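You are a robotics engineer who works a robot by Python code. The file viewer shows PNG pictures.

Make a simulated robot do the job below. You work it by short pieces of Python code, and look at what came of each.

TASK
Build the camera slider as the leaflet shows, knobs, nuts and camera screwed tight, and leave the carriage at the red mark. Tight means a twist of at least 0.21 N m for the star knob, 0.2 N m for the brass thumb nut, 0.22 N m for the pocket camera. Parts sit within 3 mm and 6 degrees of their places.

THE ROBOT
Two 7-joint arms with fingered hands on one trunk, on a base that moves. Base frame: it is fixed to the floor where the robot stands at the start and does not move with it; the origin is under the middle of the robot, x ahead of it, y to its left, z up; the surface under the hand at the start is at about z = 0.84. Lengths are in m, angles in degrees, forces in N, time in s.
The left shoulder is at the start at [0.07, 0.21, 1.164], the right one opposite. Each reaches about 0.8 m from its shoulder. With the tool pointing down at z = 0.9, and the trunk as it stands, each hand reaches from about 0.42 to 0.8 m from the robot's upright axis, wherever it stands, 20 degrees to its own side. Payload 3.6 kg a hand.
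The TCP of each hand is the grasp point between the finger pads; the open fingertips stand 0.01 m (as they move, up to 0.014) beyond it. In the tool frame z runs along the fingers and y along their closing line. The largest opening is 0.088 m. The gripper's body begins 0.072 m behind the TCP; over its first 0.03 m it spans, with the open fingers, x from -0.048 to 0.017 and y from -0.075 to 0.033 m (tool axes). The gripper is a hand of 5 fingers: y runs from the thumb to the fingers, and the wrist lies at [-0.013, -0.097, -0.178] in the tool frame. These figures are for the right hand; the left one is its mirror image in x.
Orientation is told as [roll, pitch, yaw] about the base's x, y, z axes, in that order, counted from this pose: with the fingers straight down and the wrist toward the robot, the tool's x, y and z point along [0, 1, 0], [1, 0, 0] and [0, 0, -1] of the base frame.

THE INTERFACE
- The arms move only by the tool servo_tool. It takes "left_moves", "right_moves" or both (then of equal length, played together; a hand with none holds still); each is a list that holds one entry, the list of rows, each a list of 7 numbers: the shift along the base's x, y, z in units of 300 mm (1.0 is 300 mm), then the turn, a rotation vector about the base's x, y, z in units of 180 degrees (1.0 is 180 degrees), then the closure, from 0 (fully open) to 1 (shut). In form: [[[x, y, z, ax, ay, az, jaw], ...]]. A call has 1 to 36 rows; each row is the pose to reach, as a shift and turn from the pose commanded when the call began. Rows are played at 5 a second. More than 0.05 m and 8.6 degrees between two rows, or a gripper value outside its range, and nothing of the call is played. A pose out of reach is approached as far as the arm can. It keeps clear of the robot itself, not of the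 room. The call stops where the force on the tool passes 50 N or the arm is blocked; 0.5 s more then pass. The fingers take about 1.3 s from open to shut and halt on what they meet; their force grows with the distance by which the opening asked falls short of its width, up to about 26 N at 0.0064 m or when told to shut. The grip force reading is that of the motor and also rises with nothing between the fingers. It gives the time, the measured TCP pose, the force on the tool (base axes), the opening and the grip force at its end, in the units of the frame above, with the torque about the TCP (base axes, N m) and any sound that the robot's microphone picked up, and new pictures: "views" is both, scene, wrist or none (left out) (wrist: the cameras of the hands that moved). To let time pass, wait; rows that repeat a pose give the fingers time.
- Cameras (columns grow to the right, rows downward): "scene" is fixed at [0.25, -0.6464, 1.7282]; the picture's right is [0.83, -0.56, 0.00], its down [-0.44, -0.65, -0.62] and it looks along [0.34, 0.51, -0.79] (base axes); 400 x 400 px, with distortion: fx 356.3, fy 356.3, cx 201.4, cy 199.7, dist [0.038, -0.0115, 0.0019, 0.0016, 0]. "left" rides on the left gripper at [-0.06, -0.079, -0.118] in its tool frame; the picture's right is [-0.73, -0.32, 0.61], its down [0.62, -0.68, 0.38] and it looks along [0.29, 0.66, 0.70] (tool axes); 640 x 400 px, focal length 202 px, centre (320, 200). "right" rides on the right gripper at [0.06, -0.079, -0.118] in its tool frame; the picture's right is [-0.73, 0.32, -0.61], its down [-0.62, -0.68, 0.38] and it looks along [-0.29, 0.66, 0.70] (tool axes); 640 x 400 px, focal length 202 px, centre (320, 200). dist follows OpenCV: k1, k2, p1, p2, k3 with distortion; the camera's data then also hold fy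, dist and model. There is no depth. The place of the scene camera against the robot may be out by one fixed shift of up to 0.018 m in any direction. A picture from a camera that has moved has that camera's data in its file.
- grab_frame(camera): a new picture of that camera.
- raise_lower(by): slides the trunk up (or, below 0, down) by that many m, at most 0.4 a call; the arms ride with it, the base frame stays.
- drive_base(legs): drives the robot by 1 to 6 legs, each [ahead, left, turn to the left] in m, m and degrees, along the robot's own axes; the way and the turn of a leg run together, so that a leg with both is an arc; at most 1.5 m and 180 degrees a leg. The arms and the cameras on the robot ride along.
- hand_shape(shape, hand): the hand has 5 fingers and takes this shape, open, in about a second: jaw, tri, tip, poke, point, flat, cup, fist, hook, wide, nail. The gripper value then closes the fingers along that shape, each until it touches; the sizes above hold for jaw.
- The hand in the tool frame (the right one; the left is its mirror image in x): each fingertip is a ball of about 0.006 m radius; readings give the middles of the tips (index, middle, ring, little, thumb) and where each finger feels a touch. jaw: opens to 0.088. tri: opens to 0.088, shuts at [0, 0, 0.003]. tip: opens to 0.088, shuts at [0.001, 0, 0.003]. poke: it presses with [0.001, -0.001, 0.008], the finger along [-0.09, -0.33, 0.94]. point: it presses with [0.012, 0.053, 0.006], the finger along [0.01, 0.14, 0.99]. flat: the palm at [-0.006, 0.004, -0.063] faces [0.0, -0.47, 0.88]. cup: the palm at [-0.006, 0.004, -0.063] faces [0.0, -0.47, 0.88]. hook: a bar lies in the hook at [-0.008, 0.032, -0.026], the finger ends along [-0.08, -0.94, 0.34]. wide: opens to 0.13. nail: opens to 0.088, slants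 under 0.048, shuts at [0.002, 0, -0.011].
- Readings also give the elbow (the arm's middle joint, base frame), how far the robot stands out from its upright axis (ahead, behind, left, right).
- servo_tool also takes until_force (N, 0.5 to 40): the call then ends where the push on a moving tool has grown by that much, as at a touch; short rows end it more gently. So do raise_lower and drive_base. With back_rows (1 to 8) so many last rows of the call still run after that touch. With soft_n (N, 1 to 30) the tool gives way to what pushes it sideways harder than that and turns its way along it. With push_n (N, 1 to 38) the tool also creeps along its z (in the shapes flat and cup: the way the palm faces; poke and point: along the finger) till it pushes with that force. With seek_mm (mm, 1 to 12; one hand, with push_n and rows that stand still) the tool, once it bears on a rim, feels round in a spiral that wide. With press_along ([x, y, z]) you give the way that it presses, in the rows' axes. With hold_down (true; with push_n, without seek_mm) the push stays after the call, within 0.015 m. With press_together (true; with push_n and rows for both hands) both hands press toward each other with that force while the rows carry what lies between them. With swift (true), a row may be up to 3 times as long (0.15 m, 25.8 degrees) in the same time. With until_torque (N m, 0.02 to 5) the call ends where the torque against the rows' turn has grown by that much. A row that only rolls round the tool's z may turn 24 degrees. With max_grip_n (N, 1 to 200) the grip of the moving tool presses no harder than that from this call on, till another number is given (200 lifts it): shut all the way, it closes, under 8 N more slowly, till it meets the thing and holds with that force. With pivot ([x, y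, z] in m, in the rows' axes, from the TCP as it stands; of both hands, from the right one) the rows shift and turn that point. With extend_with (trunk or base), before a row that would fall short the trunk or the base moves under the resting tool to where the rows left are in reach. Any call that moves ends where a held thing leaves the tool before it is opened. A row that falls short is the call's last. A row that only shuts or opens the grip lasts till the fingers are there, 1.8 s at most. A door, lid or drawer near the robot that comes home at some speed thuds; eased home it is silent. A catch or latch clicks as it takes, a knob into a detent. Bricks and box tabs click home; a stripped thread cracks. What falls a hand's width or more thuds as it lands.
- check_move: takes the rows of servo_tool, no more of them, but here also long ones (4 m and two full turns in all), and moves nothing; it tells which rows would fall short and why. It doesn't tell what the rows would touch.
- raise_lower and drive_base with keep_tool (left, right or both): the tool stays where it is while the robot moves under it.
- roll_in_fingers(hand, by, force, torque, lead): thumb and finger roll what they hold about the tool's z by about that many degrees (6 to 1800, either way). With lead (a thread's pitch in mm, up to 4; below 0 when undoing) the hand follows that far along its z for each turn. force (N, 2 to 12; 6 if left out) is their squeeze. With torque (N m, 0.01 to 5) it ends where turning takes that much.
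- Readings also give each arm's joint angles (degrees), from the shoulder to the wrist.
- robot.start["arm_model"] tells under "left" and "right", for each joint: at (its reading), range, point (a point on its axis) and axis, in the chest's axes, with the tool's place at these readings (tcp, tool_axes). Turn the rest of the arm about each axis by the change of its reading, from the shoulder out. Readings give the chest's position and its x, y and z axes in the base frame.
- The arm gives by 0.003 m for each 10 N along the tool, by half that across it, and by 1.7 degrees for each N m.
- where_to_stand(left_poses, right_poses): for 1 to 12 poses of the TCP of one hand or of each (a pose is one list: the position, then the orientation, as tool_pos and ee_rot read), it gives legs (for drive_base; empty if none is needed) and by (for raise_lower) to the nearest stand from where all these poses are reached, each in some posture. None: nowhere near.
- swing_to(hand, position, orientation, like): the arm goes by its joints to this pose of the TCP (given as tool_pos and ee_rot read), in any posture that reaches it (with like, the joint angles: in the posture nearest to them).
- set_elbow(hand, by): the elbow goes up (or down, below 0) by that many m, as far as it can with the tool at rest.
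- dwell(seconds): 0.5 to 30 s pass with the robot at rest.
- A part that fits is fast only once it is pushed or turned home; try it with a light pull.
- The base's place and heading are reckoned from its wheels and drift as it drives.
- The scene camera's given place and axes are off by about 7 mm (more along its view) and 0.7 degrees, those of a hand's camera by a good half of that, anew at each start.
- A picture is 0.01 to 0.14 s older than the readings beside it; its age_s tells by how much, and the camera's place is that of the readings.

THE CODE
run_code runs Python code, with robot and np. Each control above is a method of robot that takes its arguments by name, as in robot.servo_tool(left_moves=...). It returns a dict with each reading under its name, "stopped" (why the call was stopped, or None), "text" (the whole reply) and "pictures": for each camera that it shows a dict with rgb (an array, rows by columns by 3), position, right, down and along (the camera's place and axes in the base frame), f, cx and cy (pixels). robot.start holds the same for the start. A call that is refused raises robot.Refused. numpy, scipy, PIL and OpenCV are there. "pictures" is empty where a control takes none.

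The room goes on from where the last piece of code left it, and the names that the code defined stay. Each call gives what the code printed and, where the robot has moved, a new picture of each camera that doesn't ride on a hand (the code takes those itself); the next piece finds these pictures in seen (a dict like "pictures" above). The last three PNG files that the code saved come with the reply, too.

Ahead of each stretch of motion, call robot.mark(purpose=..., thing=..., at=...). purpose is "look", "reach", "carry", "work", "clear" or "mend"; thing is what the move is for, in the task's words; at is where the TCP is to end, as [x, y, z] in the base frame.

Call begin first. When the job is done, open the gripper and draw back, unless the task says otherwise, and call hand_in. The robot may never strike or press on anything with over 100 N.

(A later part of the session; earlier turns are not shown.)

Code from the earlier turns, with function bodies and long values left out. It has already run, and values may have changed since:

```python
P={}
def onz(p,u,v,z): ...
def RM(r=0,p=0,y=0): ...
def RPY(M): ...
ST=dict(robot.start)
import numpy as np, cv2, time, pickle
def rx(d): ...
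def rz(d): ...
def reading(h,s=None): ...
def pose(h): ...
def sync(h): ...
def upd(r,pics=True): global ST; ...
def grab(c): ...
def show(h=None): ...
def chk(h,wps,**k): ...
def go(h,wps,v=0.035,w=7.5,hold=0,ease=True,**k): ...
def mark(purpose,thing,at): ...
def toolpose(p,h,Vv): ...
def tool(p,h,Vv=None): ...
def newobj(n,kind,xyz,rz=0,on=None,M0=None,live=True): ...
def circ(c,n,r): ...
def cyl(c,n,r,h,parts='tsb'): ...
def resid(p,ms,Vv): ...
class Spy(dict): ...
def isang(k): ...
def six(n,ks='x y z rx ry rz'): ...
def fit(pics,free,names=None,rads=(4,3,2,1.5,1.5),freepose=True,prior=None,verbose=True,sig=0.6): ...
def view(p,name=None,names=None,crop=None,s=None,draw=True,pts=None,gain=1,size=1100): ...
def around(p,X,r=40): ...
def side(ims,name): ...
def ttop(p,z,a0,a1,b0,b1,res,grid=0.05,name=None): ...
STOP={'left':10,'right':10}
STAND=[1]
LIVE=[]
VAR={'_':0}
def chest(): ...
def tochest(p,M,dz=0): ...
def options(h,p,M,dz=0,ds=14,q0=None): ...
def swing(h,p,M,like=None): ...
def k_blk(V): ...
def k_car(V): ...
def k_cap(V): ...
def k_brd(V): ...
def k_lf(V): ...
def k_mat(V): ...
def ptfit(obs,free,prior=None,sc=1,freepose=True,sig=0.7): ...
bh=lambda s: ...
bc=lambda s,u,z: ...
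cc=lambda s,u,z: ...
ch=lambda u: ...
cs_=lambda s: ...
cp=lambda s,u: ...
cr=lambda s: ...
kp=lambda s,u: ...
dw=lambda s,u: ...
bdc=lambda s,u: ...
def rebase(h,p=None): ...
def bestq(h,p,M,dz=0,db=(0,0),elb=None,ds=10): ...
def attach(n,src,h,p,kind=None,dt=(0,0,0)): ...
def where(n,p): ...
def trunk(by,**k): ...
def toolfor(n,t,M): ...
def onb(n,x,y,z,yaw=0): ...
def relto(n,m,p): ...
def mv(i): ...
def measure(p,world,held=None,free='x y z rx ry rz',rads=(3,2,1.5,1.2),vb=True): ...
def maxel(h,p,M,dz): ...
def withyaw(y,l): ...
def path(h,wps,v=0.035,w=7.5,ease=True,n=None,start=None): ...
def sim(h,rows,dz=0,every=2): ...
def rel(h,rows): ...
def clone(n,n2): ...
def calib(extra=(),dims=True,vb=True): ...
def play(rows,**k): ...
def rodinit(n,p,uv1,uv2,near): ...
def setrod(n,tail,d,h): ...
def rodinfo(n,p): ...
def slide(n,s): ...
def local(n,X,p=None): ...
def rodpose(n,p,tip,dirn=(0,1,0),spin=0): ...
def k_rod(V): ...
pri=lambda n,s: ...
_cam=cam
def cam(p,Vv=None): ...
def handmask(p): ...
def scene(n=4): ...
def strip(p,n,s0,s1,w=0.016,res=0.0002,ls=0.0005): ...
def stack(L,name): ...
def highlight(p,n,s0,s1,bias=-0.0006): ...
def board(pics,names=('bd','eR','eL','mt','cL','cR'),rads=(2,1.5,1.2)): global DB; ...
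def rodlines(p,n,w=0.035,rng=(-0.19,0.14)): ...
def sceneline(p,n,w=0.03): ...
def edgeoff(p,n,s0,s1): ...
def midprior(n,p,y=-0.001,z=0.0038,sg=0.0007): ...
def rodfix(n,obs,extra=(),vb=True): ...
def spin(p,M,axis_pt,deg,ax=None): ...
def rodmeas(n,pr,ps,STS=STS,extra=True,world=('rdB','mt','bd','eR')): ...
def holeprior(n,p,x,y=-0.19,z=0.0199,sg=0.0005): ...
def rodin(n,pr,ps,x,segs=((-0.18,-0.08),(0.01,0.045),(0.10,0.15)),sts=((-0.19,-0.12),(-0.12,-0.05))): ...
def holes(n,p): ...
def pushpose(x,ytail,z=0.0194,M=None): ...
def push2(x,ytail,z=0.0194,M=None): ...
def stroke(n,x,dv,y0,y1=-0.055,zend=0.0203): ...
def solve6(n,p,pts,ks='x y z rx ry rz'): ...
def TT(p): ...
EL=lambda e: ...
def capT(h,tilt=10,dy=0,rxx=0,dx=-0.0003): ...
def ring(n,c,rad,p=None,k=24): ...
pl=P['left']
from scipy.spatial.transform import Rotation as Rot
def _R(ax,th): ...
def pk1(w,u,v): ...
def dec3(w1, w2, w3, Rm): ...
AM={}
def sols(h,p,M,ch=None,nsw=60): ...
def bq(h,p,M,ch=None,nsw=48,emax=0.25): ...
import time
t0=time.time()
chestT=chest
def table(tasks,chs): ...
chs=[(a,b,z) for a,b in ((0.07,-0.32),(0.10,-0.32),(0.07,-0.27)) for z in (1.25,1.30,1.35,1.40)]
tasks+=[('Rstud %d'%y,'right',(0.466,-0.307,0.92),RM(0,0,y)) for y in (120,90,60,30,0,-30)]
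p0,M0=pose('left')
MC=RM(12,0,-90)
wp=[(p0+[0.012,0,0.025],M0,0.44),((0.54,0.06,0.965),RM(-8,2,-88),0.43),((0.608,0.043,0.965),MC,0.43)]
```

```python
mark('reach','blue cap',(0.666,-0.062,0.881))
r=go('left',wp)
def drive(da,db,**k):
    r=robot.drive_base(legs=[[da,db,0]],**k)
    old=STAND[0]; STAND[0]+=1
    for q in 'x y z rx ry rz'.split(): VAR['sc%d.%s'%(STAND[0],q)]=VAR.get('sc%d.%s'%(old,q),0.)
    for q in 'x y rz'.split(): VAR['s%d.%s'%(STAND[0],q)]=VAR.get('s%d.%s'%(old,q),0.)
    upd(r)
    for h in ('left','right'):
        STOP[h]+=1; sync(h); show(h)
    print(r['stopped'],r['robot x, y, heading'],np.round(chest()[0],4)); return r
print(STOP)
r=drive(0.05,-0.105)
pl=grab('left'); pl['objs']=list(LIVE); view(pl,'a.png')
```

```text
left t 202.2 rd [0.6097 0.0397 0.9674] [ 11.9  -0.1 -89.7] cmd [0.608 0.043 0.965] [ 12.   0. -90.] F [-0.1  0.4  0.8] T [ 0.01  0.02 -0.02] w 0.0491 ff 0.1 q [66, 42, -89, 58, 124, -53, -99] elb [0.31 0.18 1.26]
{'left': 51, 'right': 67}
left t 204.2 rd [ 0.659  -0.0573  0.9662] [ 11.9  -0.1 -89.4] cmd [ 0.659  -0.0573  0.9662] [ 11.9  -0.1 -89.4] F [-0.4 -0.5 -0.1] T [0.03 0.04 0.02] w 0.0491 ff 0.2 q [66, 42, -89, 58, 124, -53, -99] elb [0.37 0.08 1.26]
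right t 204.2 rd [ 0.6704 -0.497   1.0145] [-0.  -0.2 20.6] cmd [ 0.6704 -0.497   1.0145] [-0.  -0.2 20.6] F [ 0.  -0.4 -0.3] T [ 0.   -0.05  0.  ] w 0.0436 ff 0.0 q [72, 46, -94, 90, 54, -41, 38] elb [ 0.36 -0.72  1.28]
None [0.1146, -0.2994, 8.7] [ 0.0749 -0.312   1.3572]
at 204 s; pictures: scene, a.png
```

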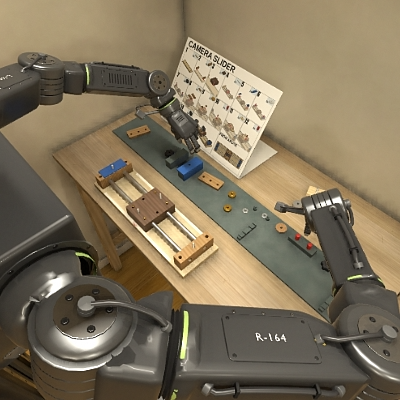

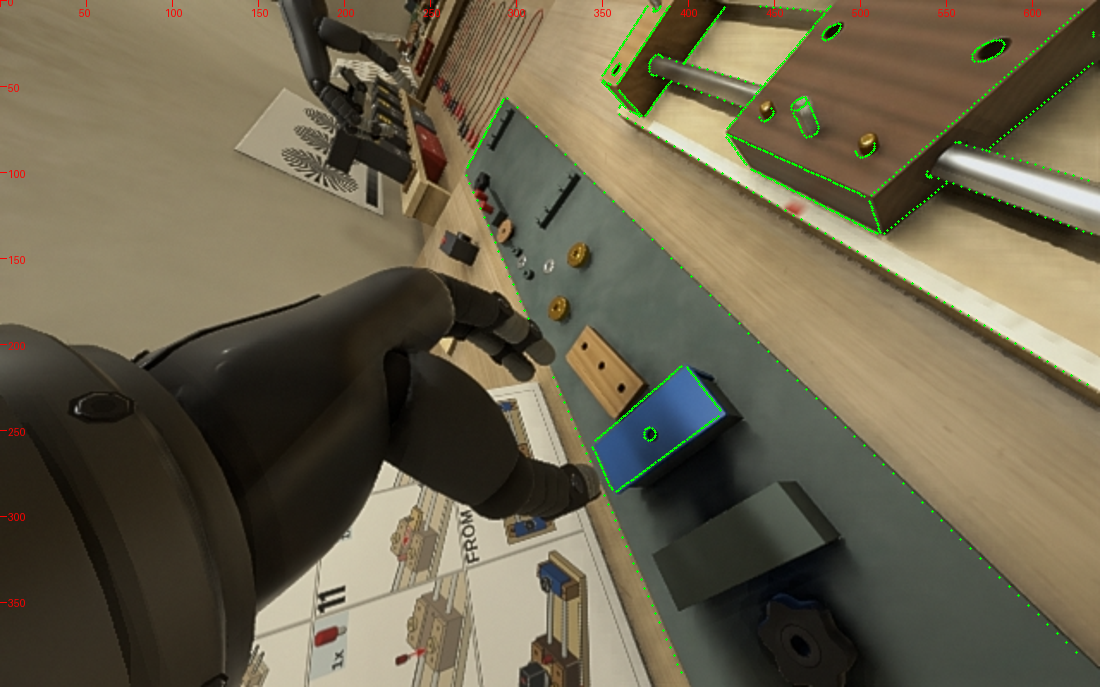

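```python
pl0=pl
r=trunk(-0.05)
pl=grab('left'); pl['objs']=list(LIVE); pr=grab('right'); pr['objs']=list(LIVE)
fit([pl0,pl],['s2.x','s2.y','s2.rz'],names=['cR','mt','bd','cc','eR'],rads=(4,3,2,1.5))
measure(pl,['cR','mt','bd','cc','eR'])
print(tool(pl,'left')[0],RPY(tool(pl,'left')[1]))
view(pl,'a.png'); view(pr,'b.png')
```

```text
left t 205.5 rd [ 0.6596 -0.0591  0.917 ] [ 11.9   0.  -89.5] cmd [ 0.659  -0.0573  0.9162] [ 11.9  -0.1 -89.4] F [ 0.9  0.2 -0.3] T [-0.02 -0.01 -0.02] w 0.0491 ff 0.0 q [66, 42, -89, 57, 125, -53, -99] elb [0.37 0.09 1.21]
right t 205.5 rd [ 0.6709 -0.497   0.9663] [-0.2 -0.3 20.4] cmd [ 0.6704 -0.497   0.9645] [-0.  -0.2 20.6] F [ 0.2 -0.7  0.3] T [0.02 0.01 0.  ] w 0.0436 ff 0.0 q [72, 46, -94, 89, 54, -41, 38] elb [ 0.37 -0.73  1.24]
[0.1206, -0.2994, 1.3072]
118/bd:39,0.80 118/cR:115,0.10 118/cc:360,0.19 118/eR:141,0.17 118/mt:136,0.12 119/bd:31,0.69 119/cR:97,0.14 119/cc:298,0.22 119/eR:85,0.13 119/mt:119,0.19
  s2 x 0.31(0.58) y -1.00(0.60) rz -0.19(0.07)
119/bd:25,0.52 119/cR:96,0.14 119/cc:294,0.21 119/eR:85,0.13 119/mt:119,0.18
  l53 x -0.25(0.07) y 0.09(0.09) z 0.41(0.12) rx 0.04(0.03) ry 0.00(0.05) rz -0.00(0.02)
[ 0.66014408 -0.06007839  0.91657616] [ 11.91858887   0.04374262 -89.64238432]
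at 205 s; pictures: scene, a.png, b.png
```

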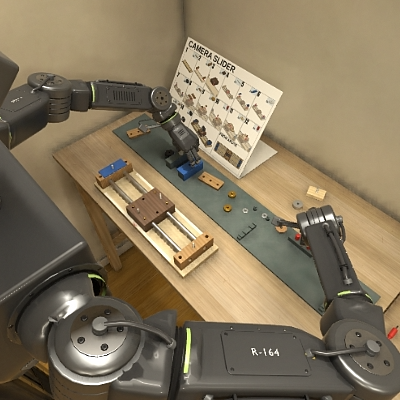

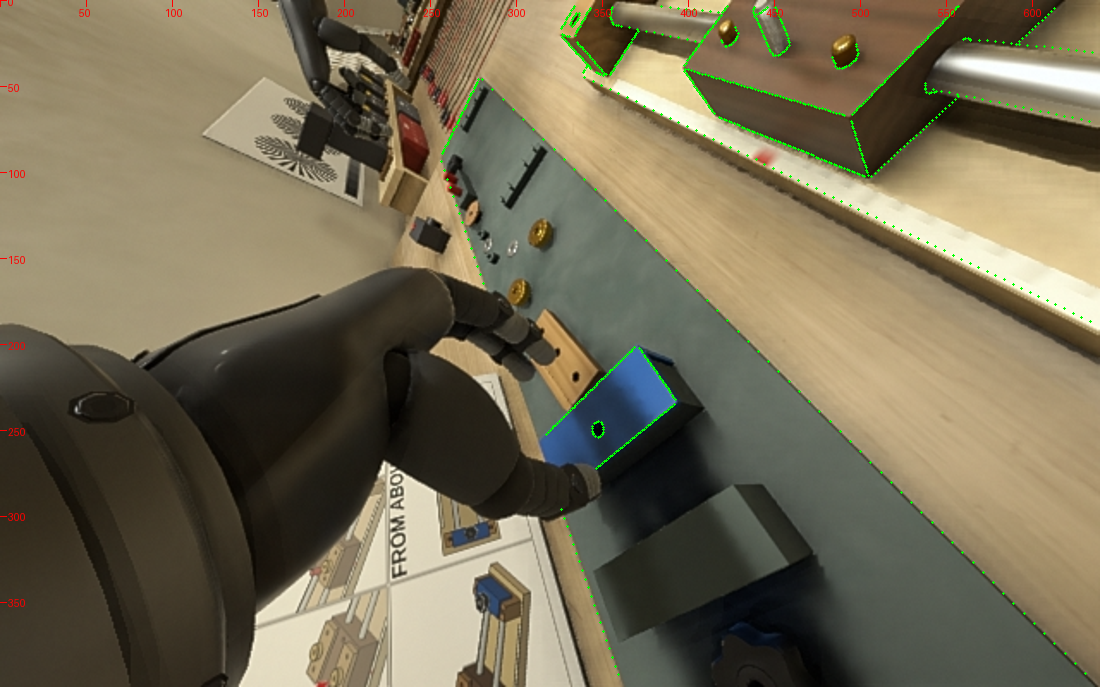

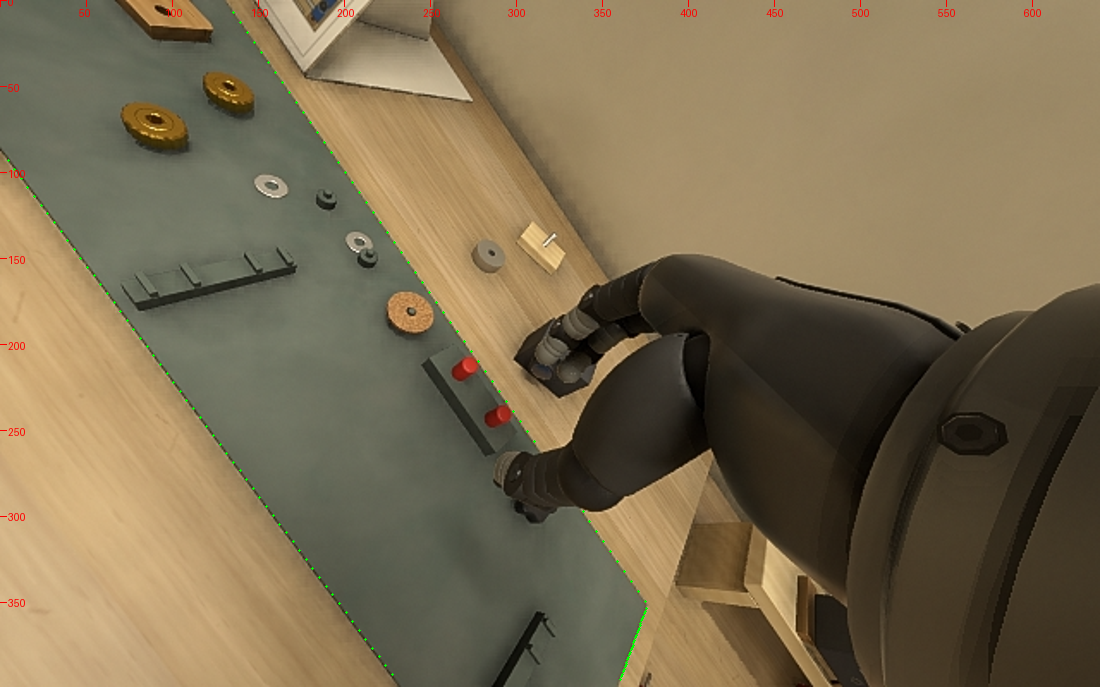

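```python
rebase('left',pl)
tK2=np.array([0.6665,-0.0618,0.8808])
mark('reach','blue cap',tK2)
r=go('left',[(tK2,MC,0.45)],v=0.012,until_force=4,views='wrist')
pl=P['left']; pl['objs']=list(LIVE)
measure(pl,['cR','mt','bd','cc','eR'])
t,M=tool(pl,'left'); print(t,RPY(M), r['stopped'])
for f in r['left_fingertips']: print(np.round(local('cR',t+M@np.array(f))*1000,1))
view(pl,'a.png',crop=(250,130,480,400))
```

```text
rebase left [ 1.1 -2.7  0.4] [ 0.14 -0.02 -0.24]
left t 207.3 rd [ 0.665  -0.0626  0.8808] [ 11.9   0.1 -89.3] cmd [ 0.6665 -0.0618  0.8808] [ 12.   0. -90.] F [ 0.3 -0.   0.3] T [-0.01 -0.04  0.01] w 0.0483 ff 0.0 q [62, 36, -86, 46, 126, -54, -106] elb [0.37 0.05 1.19]
121/bd:30,0.78 121/cR:91,0.14 121/cc:131,0.17 121/eR:28,0.19 121/mt:119,0.16
  l54 x 0.36(0.05) y 1.00(0.11) z -0.01(0.13) rx -0.01(0.03) ry -0.03(0.05) rz -0.03(0.03)
[ 0.66683111 -0.06215871  0.88033012] [ 11.91043752  -0.00941011 -89.61057285] None
[ -5.7 -32.7  -4.4]
[  8.1 -32.5  -1.2]
[11.9  3.6 49.9]
[19.7  5.1 57.5]
[ 0.6 28.3 -2.1]
at 207 s; pictures: scene, a.png
```

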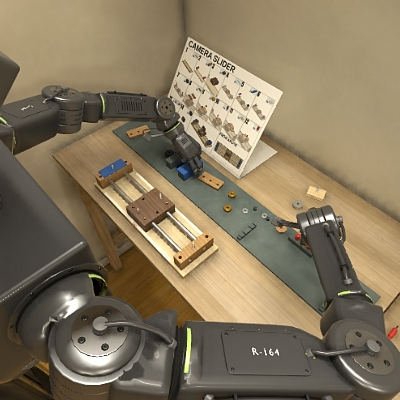

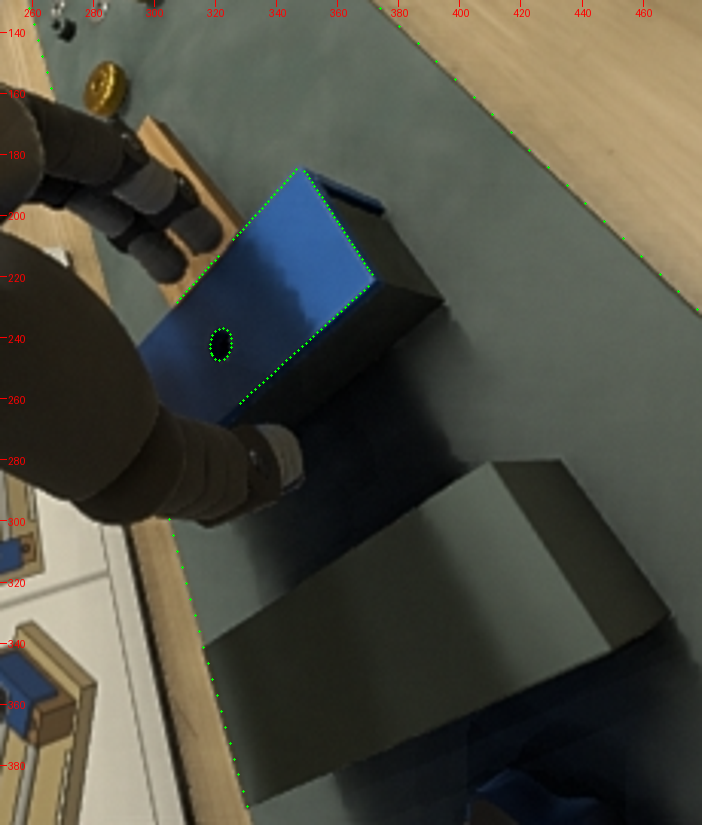

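```python
p0,M0=pose('left')
r=play({'left':[(p0,M0,0.54),(p0,M0,1.0)]},max_grip_n=5,views='wrist')
pl=P['left']; pl['objs']=list(LIVE)
measure(pl,['mt','bd','cc','eR'])
fit([pl],six('cR','x y rz'),names=['cR'],rads=(2,1.5,1.2),freepose=False)
attach('hK','cR','left',pl); LIVE.remove('cR')
if 0.029<r['left_grip_width']<0.036:
    mark('carry','blue cap',onb('bd',0,-0.19,0.06)[0])
    r=go('left',[(p0+[0,-0.0005,0.012],M0,1),(p0+[-0.004,-0.002,0.045],M0,1)],v=0.015,views='wrist')
    pl=P['left']; pl['objs']=list(LIVE)
    measure(pl,['mt','bd','cc','eR'],'hK')
view(pl,'a.png',crop=(250,130,480,400))
```

```text
left t 208.9 rd [ 0.6652 -0.0624  0.8807] [ 11.8  -0.1 -89.8] cmd [ 0.6665 -0.0618  0.8808] [ 12.   0. -90.] F [-0.2 -0.9  0.4] T [-0.04 -0.    0.02] w 0.0291 ff 5.0 q [62, 36, -86, 46, 126, -55, -106] elb [0.38 0.05 1.18]
  > left_mean force: [0.03, 0.23, 0.01] | left_touch: [[-0.0071, 0.0177, 0.0041], [0.007, 0.0174, 0.0041], -, -, [0.0003, -0.0178, 0.003]] | right_mean force: [0.0, -0.18, -0.07]
122/bd:55,0.18 122/cc:60,0.80 122/eR:34,0.37 122/mt:119,0.26
  l55 x 0.32(0.08) y 0.65(0.32) z 0.38(0.15) rx 0.11(0.04) ry 0.06(0.07) rz -0.08(0.03)
122/cR:77,0.10
  cR x 666.17(0.09) y -60.89(0.17) rz 0.41(0.34)
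Traceback (most recent call last):
  File "code141", line 6, in <module>
    attach('hK','cR','left',pl); LIVE.remove('cR')
                                 ~~~~~~~~~~~^^^^^^
ValueError: list.remove(x): x not in list
at 209 s; pictures: scene
```

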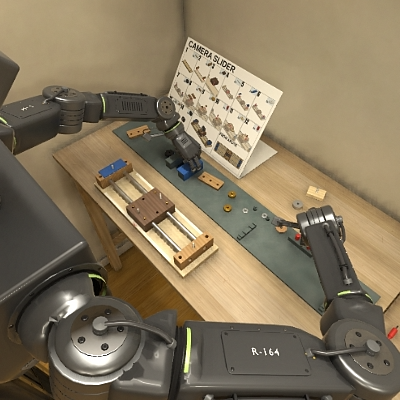

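```python
print(r['left_fingertips']); print(LIVE)
pl['objs']=list(LIVE)
view(pl,'a.png'); view(pl,'b.png',crop=(270,160,410,300),gain=2)
```

```text
[[-0.0066, 0.0216, 0.0043], [0.0066, 0.0208, 0.0037], [0.0207, -0.0057, -0.0489], [0.0306, -0.0075, -0.0535], [0.0007, -0.0224, 0.0034]]
['bd', 'eR', 'eL', 'mt', 'rA', 'rB', 'cc', 'kL', 'hK']
at 209 s; pictures: a.png, b.png
```

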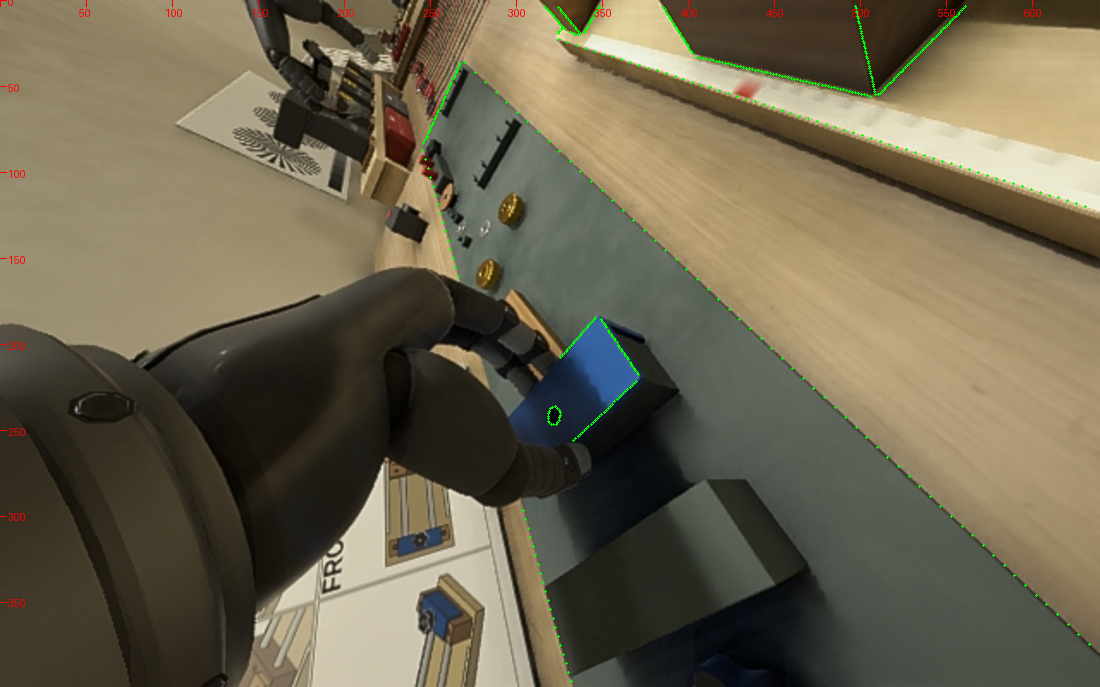

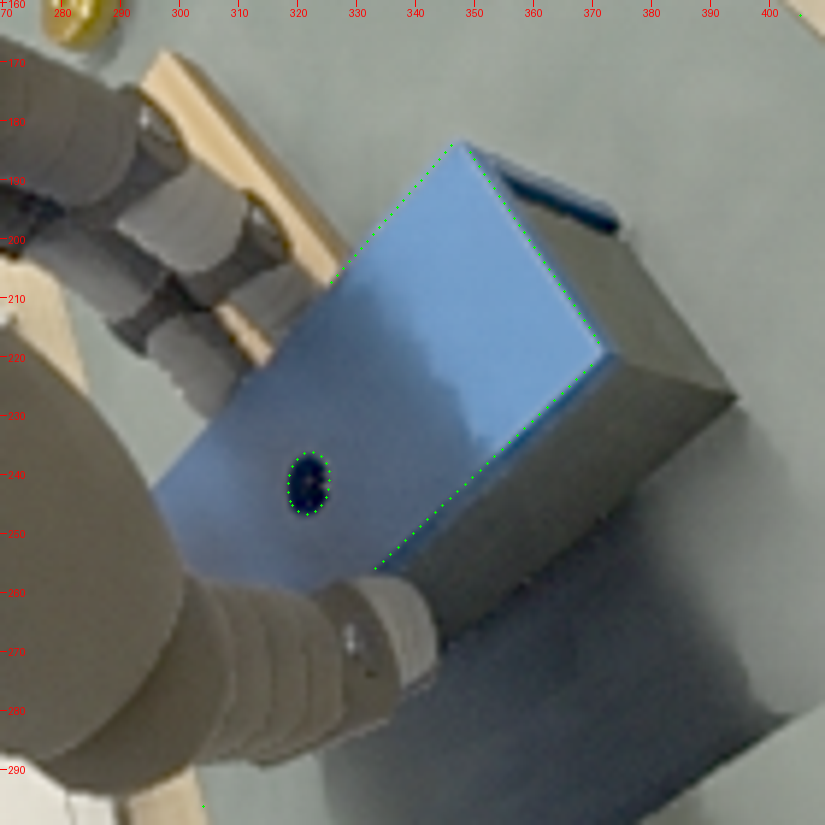

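```python
mark('carry','blue cap',onb('bd',0,-0.19,0.06)[0])
r=go('left',[(p0+[0,0,0.012],M0,1),(p0+[-0.003,-0.002,0.042],M0,1)],v=0.012,views='wrist')
pl=P['left']; pl['objs']=list(LIVE)
measure(pl,['mt','bd','cc','eR'],'hK')
print(r['left_fingertips'])
view(pl,'a.png',crop=(250,130,480,400),gain=1.5)
```

```text
left t 210.3 rd [ 0.6609 -0.0625  0.9212] [ 11.9   0.1 -89.9] cmd [ 0.6635 -0.0638  0.9228] [ 12.   0. -90.] F [ 0.2  0.3 -0.7] T [-0.03  0.02  0.02] w 0.029 ff 5.2 q [66, 42, -87, 57, 122, -54, -98] elb [0.37 0.08 1.21]
  > left_touch: [[-0.0086, 0.0167, 0.0028], [0.0073, 0.0171, 0.0041], -, -, [-0.0018, -0.0176, 0.0023]]
123/bd:24,0.50 123/cc:309,0.21 123/eR:94,0.10 123/mt:120,0.16
  l56 x 0.30(0.09) y -0.22(0.14) z 0.16(0.13) rx -0.04(0.03) ry -0.05(0.06) rz -0.00(0.03)
123/hK:76,0.07
  hK x -1.26(0.34) y -3.22(0.71) z -0.76(0.88) rx 0.16(0.79) ry 1.06(0.71) rz 0.18(0.45)
[[-0.0082, 0.0209, 0.0029], [0.0066, 0.0208, 0.0037], [0.0208, -0.0048, -0.0519], [0.0304, -0.0048, -0.0581], [-0.001, -0.0237, 0.0035]]
at 210 s; pictures: scene, a.png
```

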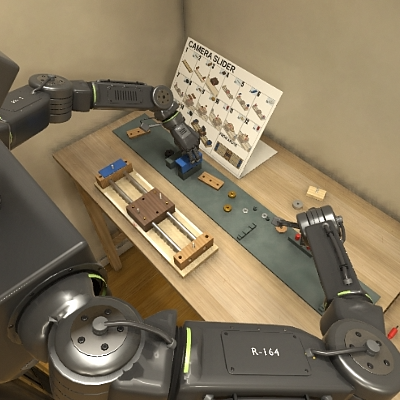

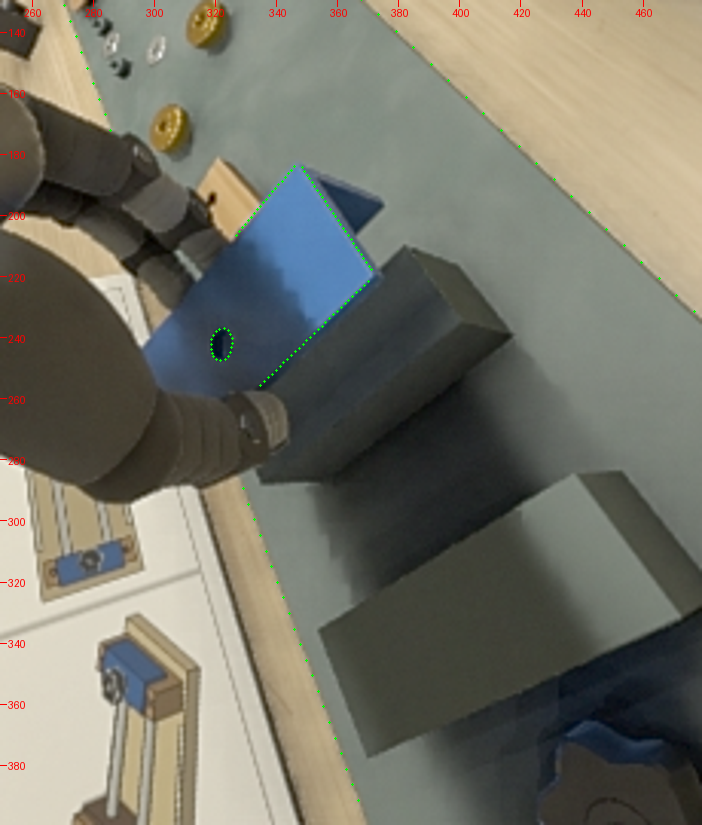

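```python
rebase('left',pl)
def capR(h,dy=0,rxx=0,dx=0):
    t,M=onb('bd',dx,-0.19+dy,0.0398+h,0)
    return toolfor('hK',t,rx(rxx)@M)
t1,M1=capR(0.040,dy=-0.002,rxx=-1)
print(t1,RPY(M1))
wp=[((0.62,-0.14,0.95),MC,1),((0.52,-0.29,0.96),MC,1),(t1+[0.003,0,0.012],M1,1),(t1,M1,1)]
mark('carry','blue cap',t1)
r=go('left',wp,views='wrist')
pl=P['left']; pl['objs']=list(LIVE)
measure(pl,['mt','bd','eR'],'hK'); relto('hK','bd',pl)
view(pl,'a.png'); view(pl,'b.png',crop=(270,160,430,320),gain=1.3)
```

```text
rebase left [-0.5 -0.5 -1.6] [ 0.05  0.08 -0.14]
[ 0.4675066  -0.31180365  0.94081782] [ 12.75465515  -1.15089788 -90.55204806]
left t 213.7 rd [ 0.4655 -0.3114  0.9434] [ 12.6  -1.2 -90.4] cmd [ 0.4675 -0.3118  0.9408] [ 12.8  -1.2 -90.6] F [-0.6 -0.1 -0.8] T [ 0.02 -0.02 -0.05] w 0.029 ff 5.6 q [72, 37, -106, 116, 52, -34, -2] elb [0.39 0.06 1.22]
  > left_touch: [[-0.0078, 0.0174, 0.0039], [0.0063, 0.0165, 0.0041], -, -, [-0.0016, -0.0181, 0.0032]]
124/bd:96,0.21 124/eR:237,0.19 124/mt:67,0.14
  l57 x -0.05(0.08) y 0.67(0.13) z 1.10(0.21) rx 0.01(0.06) ry -0.04(0.05) rz 0.00(0.05)
124/hK:76,0.05
  hK x -1.10(0.36) y -2.57(0.72) z 0.75(0.89) rx 0.31(0.79) ry 1.48(0.73) rz 0.19(0.48)
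hK in bd [  -1.22 -192.77   82.43] [-0.9   0.53 -0.02]
at 214 s; pictures: scene, a.png, b.png
```

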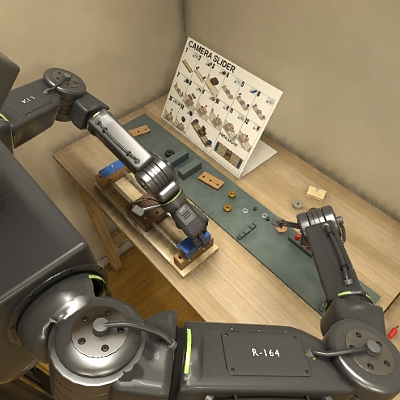

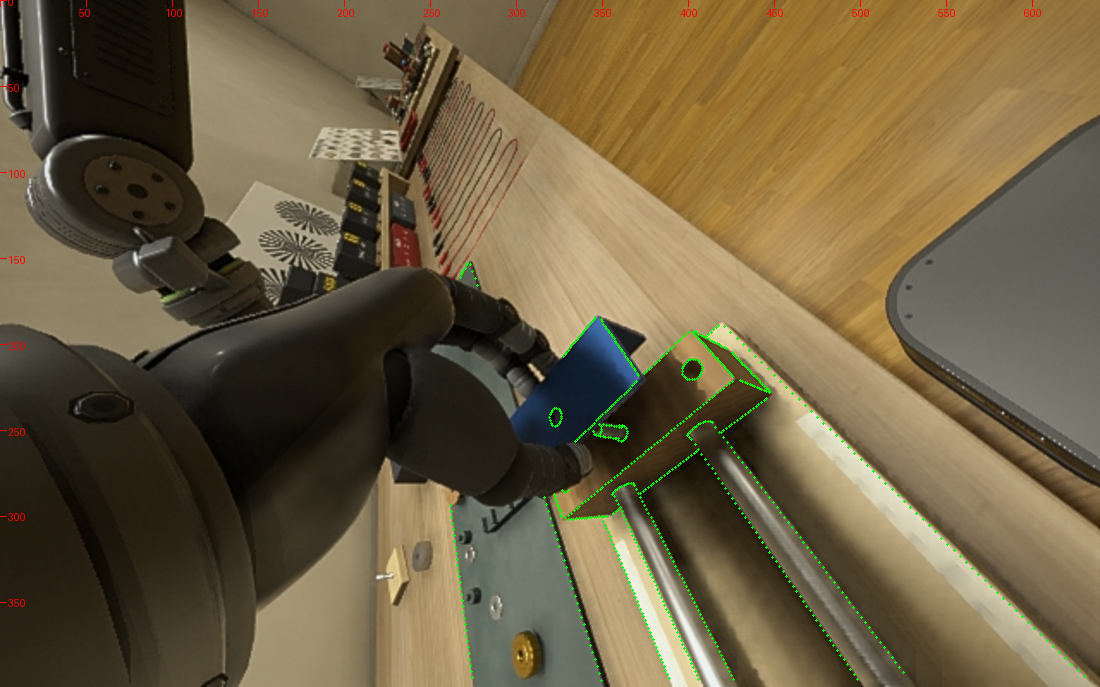

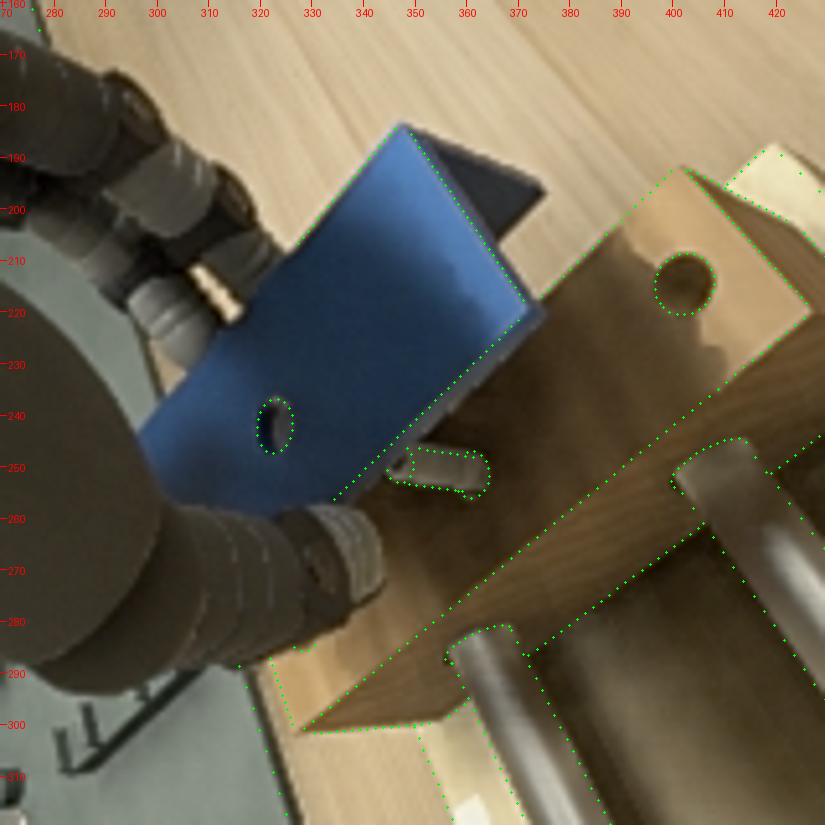

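```python
def fitK(pl):
    measure(pl,['mt','bd','eR'],vb=False)
    VAR['hK.y']=-0.0028
    fit([pl],six('hK','x z rx ry rz'),names=['hK'],rads=(2,1.5,1.2),freepose=False)
    return relto('hK','bd',pl)
fitK(pl); rebase('left',pl)
t1,M1=capR(0.033,dy=-0.0015,rxx=-1); t2,M2=capR(0.025,dy=-0.0002,rxx=-0.5)
r=go('left',[(t1,M1,1),(t2,M2,1)],v=0.008,until_force=3,views='wrist')
pl=P['left']; pl['objs']=list(LIVE); print(r['stopped']); fitK(pl)
view(pl,'b.png',crop=(270,160,430,320),gain=1.3)
```

```text
124/hK:75,0.04
  hK x -1.20(0.18) z 0.47(0.27) rx 0.52(0.44) ry 1.60(0.57) rz 0.20(0.47)
hK in bd [  -1.37 -192.53   82.67] [-0.69  0.65 -0.  ]
rebase left [-1.7 -0.1  4.1] [-0.06  0.11 -0.02]
left t 215.0 rd [ 0.4677 -0.3071  0.9234] [ 13.7  -1.1 -90.4] cmd [ 0.4672 -0.3096  0.927 ] [ 13.3  -1.  -90.6] F [ 0.5 -0.5 -1. ] T [-0.02  0.02  0.  ] w 0.029 ff 4.9 q [69, 37, -107, 114, 48, -32, -3] elb [0.38 0.06 1.2 ]
  > left_touch: [[-0.0078, 0.0168, 0.0028], [0.0072, 0.0169, 0.0037], -, -, [-0.0005, -0.0182, 0.0032]]
None
125/hK:75,0.09
  hK x -1.25(0.19) z 0.46(0.29) rx 0.15(0.48) ry 1.17(0.60) rz 0.14(0.50)
hK in bd [   0.22 -188.29   62.21] [-0.96 -0.88 -0.06]
at 215 s; pictures: scene, b.png
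```

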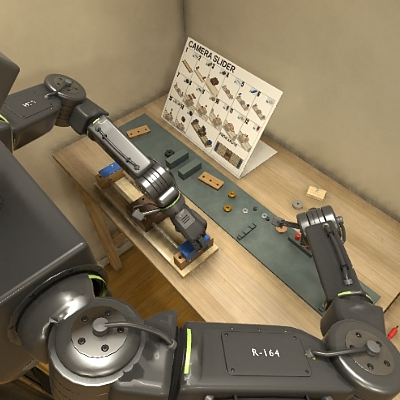

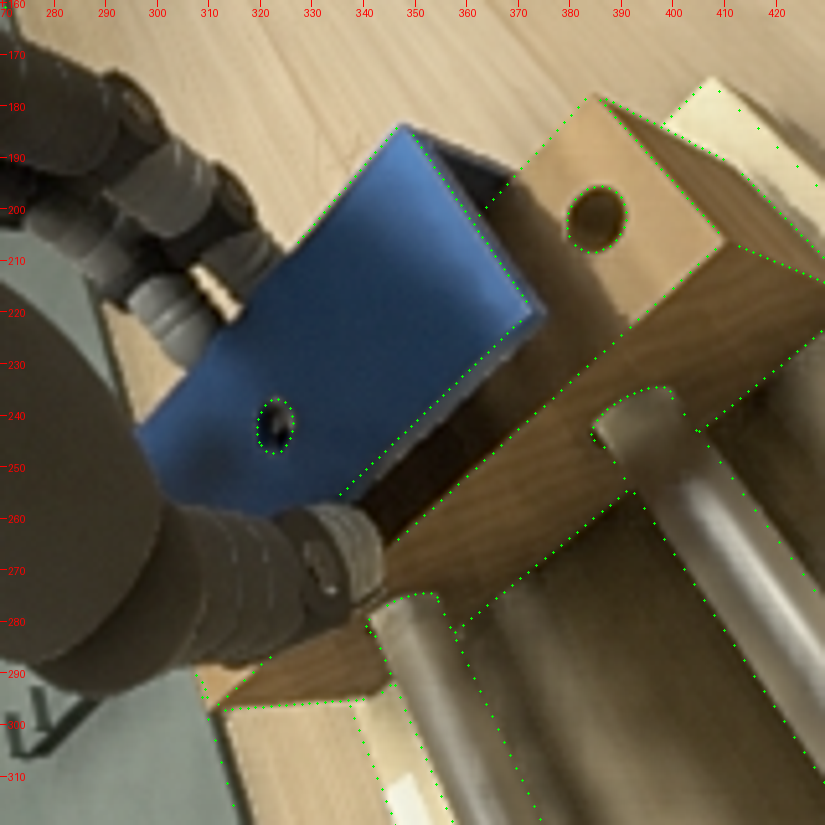

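```python
p0,M0=pose('left')
r=go('left',[(p0+[-0.0002,-0.0019,0],M0,1),(p0+[-0.0002,-0.0019,-0.007],M0,1)],v=0.002,until_force=2.5,views='wrist',ease=False)
pl=P['left']; pl['objs']=list(LIVE); print(r['stopped']); fitK(pl)
view(pl,'b.png',crop=(270,160,430,320),gain=1.3)
```

```text
left t 216.4 rd [ 0.468  -0.3082  0.9185] [ 13.7  -1.1 -90.4] cmd [ 0.467  -0.3115  0.92  ] [ 13.3  -1.  -90.6] F [ 0.2 -0.5 -0.9] T [ 0.01  0.03 -0.01] w 0.029 ff 5.1 q [69, 36, -108, 113, 47, -31, -2] elb [0.38 0.06 1.21]
  > left_touch: [[-0.0075, 0.0171, 0.0024], [0.0067, 0.0171, 0.0042], -, -, [-0.0012, -0.0178, 0.0029]]
None
126/hK:75,0.08
  hK x -1.34(0.19) z 0.21(0.28) rx 0.74(0.46) ry 2.22(0.59) rz 0.64(0.49)
hK in bd [   0.07 -189.06   56.96] [-0.36  0.14  0.4 ]
at 216 s; pictures: scene, b.png
```

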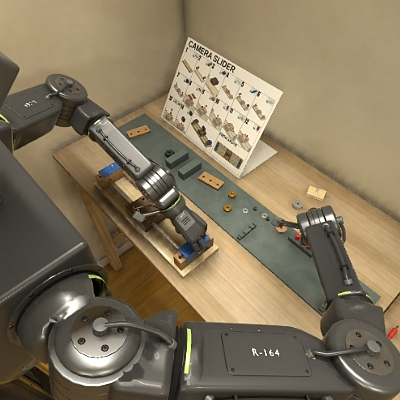

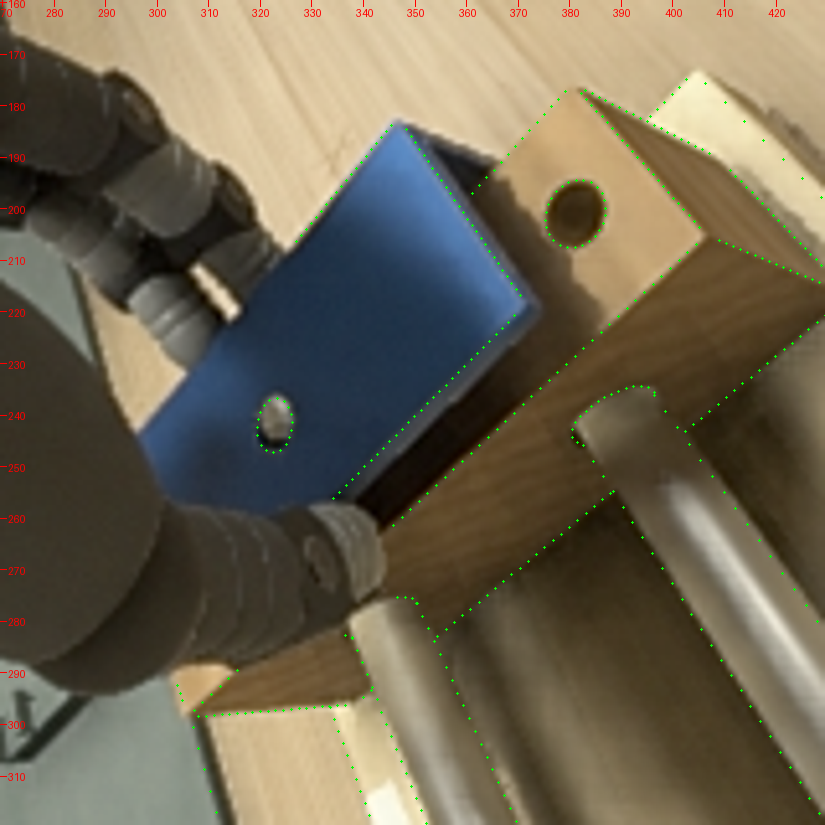

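```python
p0,M0=pose('left')
r=go('left',[(p0+[0,-0.0007,-0.003],M0,1),(p0+[0,-0.0007,-0.0135],M0,1)],v=0.004,until_force=2.5,ease=False)
print(r['stopped'])
mark('clear','blue cap',pose('left')[0])
p0,M0=pose('left')
r=play({'left':[(p0,M0,0.6),(p0,M0,0.48)]},views='wrist')
pl=P['left']
LIVE.remove('hK'); newobj('kR','cap',(0,-0.19,0.0428),0,on='bd'); pl['objs']=list(LIVE)
measure(pl,['mt','bd','eR'])
fit([pl],six('kR'),names=['kR'],rads=(3,2,1.5,1.2),freepose=False)
view(pl,'b.png',crop=(270,160,430,320),gain=1.3)
pr=grab('right'); pr['objs']=list(LIVE)
view(pr,'a.png',crop=(135,90,235,170),gain=1.3,draw=False)
```

```text
left t 218.1 rd [ 0.4663 -0.3084  0.9051] [ 13.7  -1.  -90.5] cmd [ 0.4663 -0.3084  0.9051] [ 13.7  -1.  -90.5] F [-0.7 -0.2 -1.1] T [ 0.03 -0.01  0.01] w 0.0287 ff 5.1 q [68, 35, -108, 111, 46, -30, -2] elb [0.38 0.06 1.2 ]
STOPPED: stopped in row 4 (left hand): the force on the tool changed by as much as was asked; the commanded pose now lies on the row's line, as far along as the tool got
  > left_touch: [[-0.0083, 0.0157, 0.0037], [0.0072, 0.0161, 0.004], -, -, [-0.0011, -0.0177, 0.0031]] | stopped in row 4 (left hand): the force on the tool changed by as much as was asked; the commanded pose now lies on the row's line, as far along as the tool got
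stopped in row 4 (left hand): the force on the tool changed by as much as was asked; the commanded pose now lies on the row's line, as far along as the tool got
left t 220.1 rd [ 0.4686 -0.3107  0.9053] [ 13.7  -0.9 -90.5] cmd [ 0.4663 -0.3084  0.9051] [ 13.7  -1.  -90.5] F [ 0.8  0.1 -0.2] T [ 0.01 -0.02  0.03] w 0.0471 ff 0.0 q [68, 35, -108, 111, 46, -30, -2] elb [0.38 0.05 1.2 ]
  > left_mean force: [-0.36, -0.02, -0.03] | right_mean force: [0.03, -0.07, 0.06]
127/bd:96,0.14 127/eR:205,0.13 127/mt:62,0.17
  l61 x 0.05(0.07) y 0.54(0.11) z 1.01(0.17) rx -0.05(0.05) ry -0.08(0.05) rz 0.02(0.05)
127/kR:83,0.08
  kR x -2.32(0.54) y -187.41(0.79) z 46.15(1.05) rx -1.88(0.88) ry 1.12(0.70) rz -0.38(0.51)
at 220 s; pictures: scene, b.png, a.png
```

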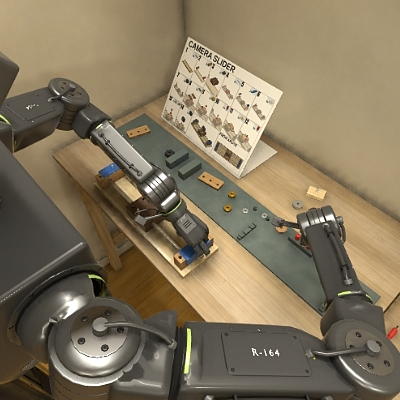

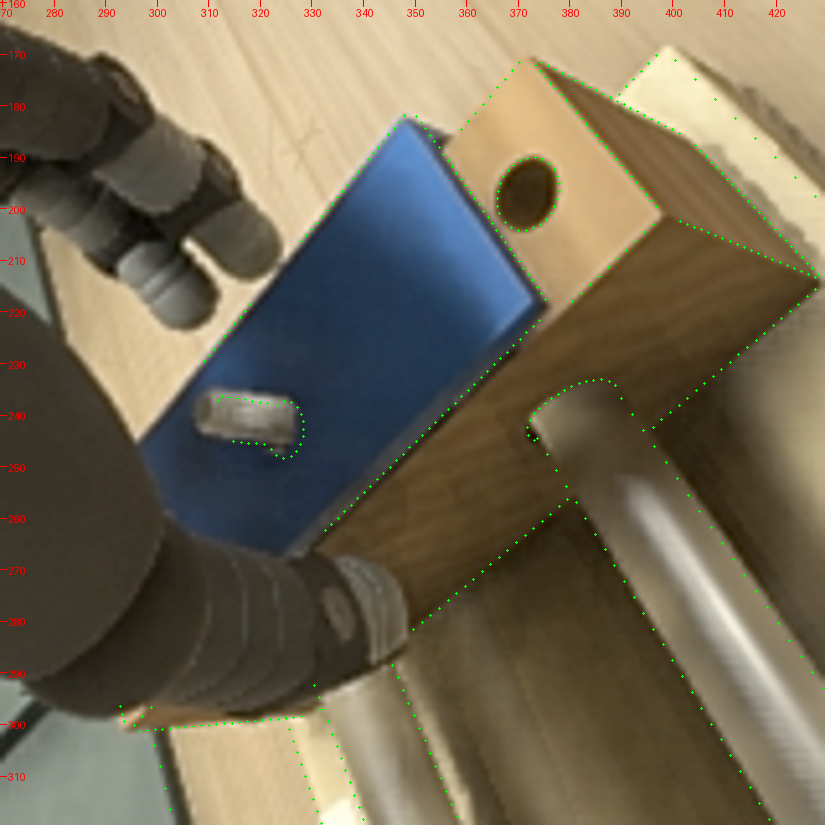

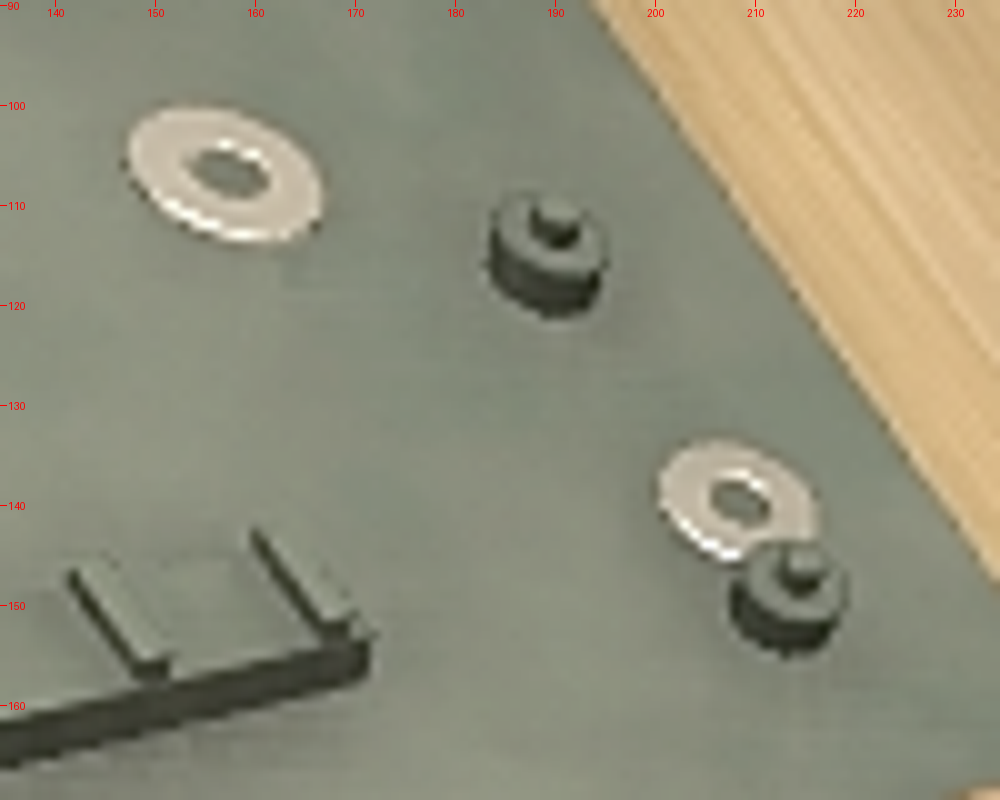

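```python
for k,v in zip(six('kR'),(0,-0.19,0.0428,0,0,0)): VAR[k]=v
print([ (k,VAR[k]) for k in six('kR')])
fit([pl],six('kR','x y rz'),names=['kR'],rads=(1.2,1.0),freepose=False)
view(pl,'b.png',crop=(270,160,430,320),gain=1.3)
def k_was(V):
    ro=V.get('was.ro',0.009); ri=V.get('was.ri',0.0035); h=V.get('was.h',0.002)
    return [circ((0,0,0),(0,0,1),ri), cyl((0,0,-h),(0,0,1),ro,h)]
print(k_cap(VAR)[-1], type(k_cap(VAR)), len(k_cap(VAR)))
print(cyl((0,0,0),(0,0,1),0.01,0.002))
measure(pr,['mt'],free='x z rx rz')
for uv in ((157.3,106.7),(208.4,139.6)): print(onz(cam(pr),*uv,0.8485))
for uv in ((189.3,113.2),(213.6,147.8)): print(onz(cam(pr),*uv,0.8535))
st=robot.start['pictures']['scene']; 
from PIL import Image
Image.fromarray(st['rgb'][180:260,215:310]).resize((760,640),Image.BICUBIC).save('a.png')
```

```text
[('kR.x', 0), ('kR.y', -0.19), ('kR.z', 0.0428), ('kR.rx', 0), ('kR.ry', 0), ('kR.rz', 0)]
127/kR:53,0.09
  kR x -0.56(0.10) y -189.12(0.21) rz 0.34(0.46)
('line', array([ 0.04194401, -0.0195478 , -0.03168873]), array([ 0.04194401, -0.0195478 ,  0.        ]), array([ 0., -1.,  0.])) <class 'list'> 6
('cyl', array([0., 0., 0.]), array([0., 0., 1.]), 0.01, 0.002, 'tsb')
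128/mt:136,0.07
  r69 x 0.81(0.21) y 0.06(0.54) z -0.26(0.33) rx -0.01(0.07) ry -0.02(0.10) rz 0.09(0.04)
[ 0.68547399 -0.29315564  0.8485    ]
[ 0.71443674 -0.34446965  0.8485    ]
[ 0.71084572 -0.30908471  0.8535    ]
[ 0.71084001 -0.35906521  0.8535    ]
at 220 s; pictures: b.png, a.png
```

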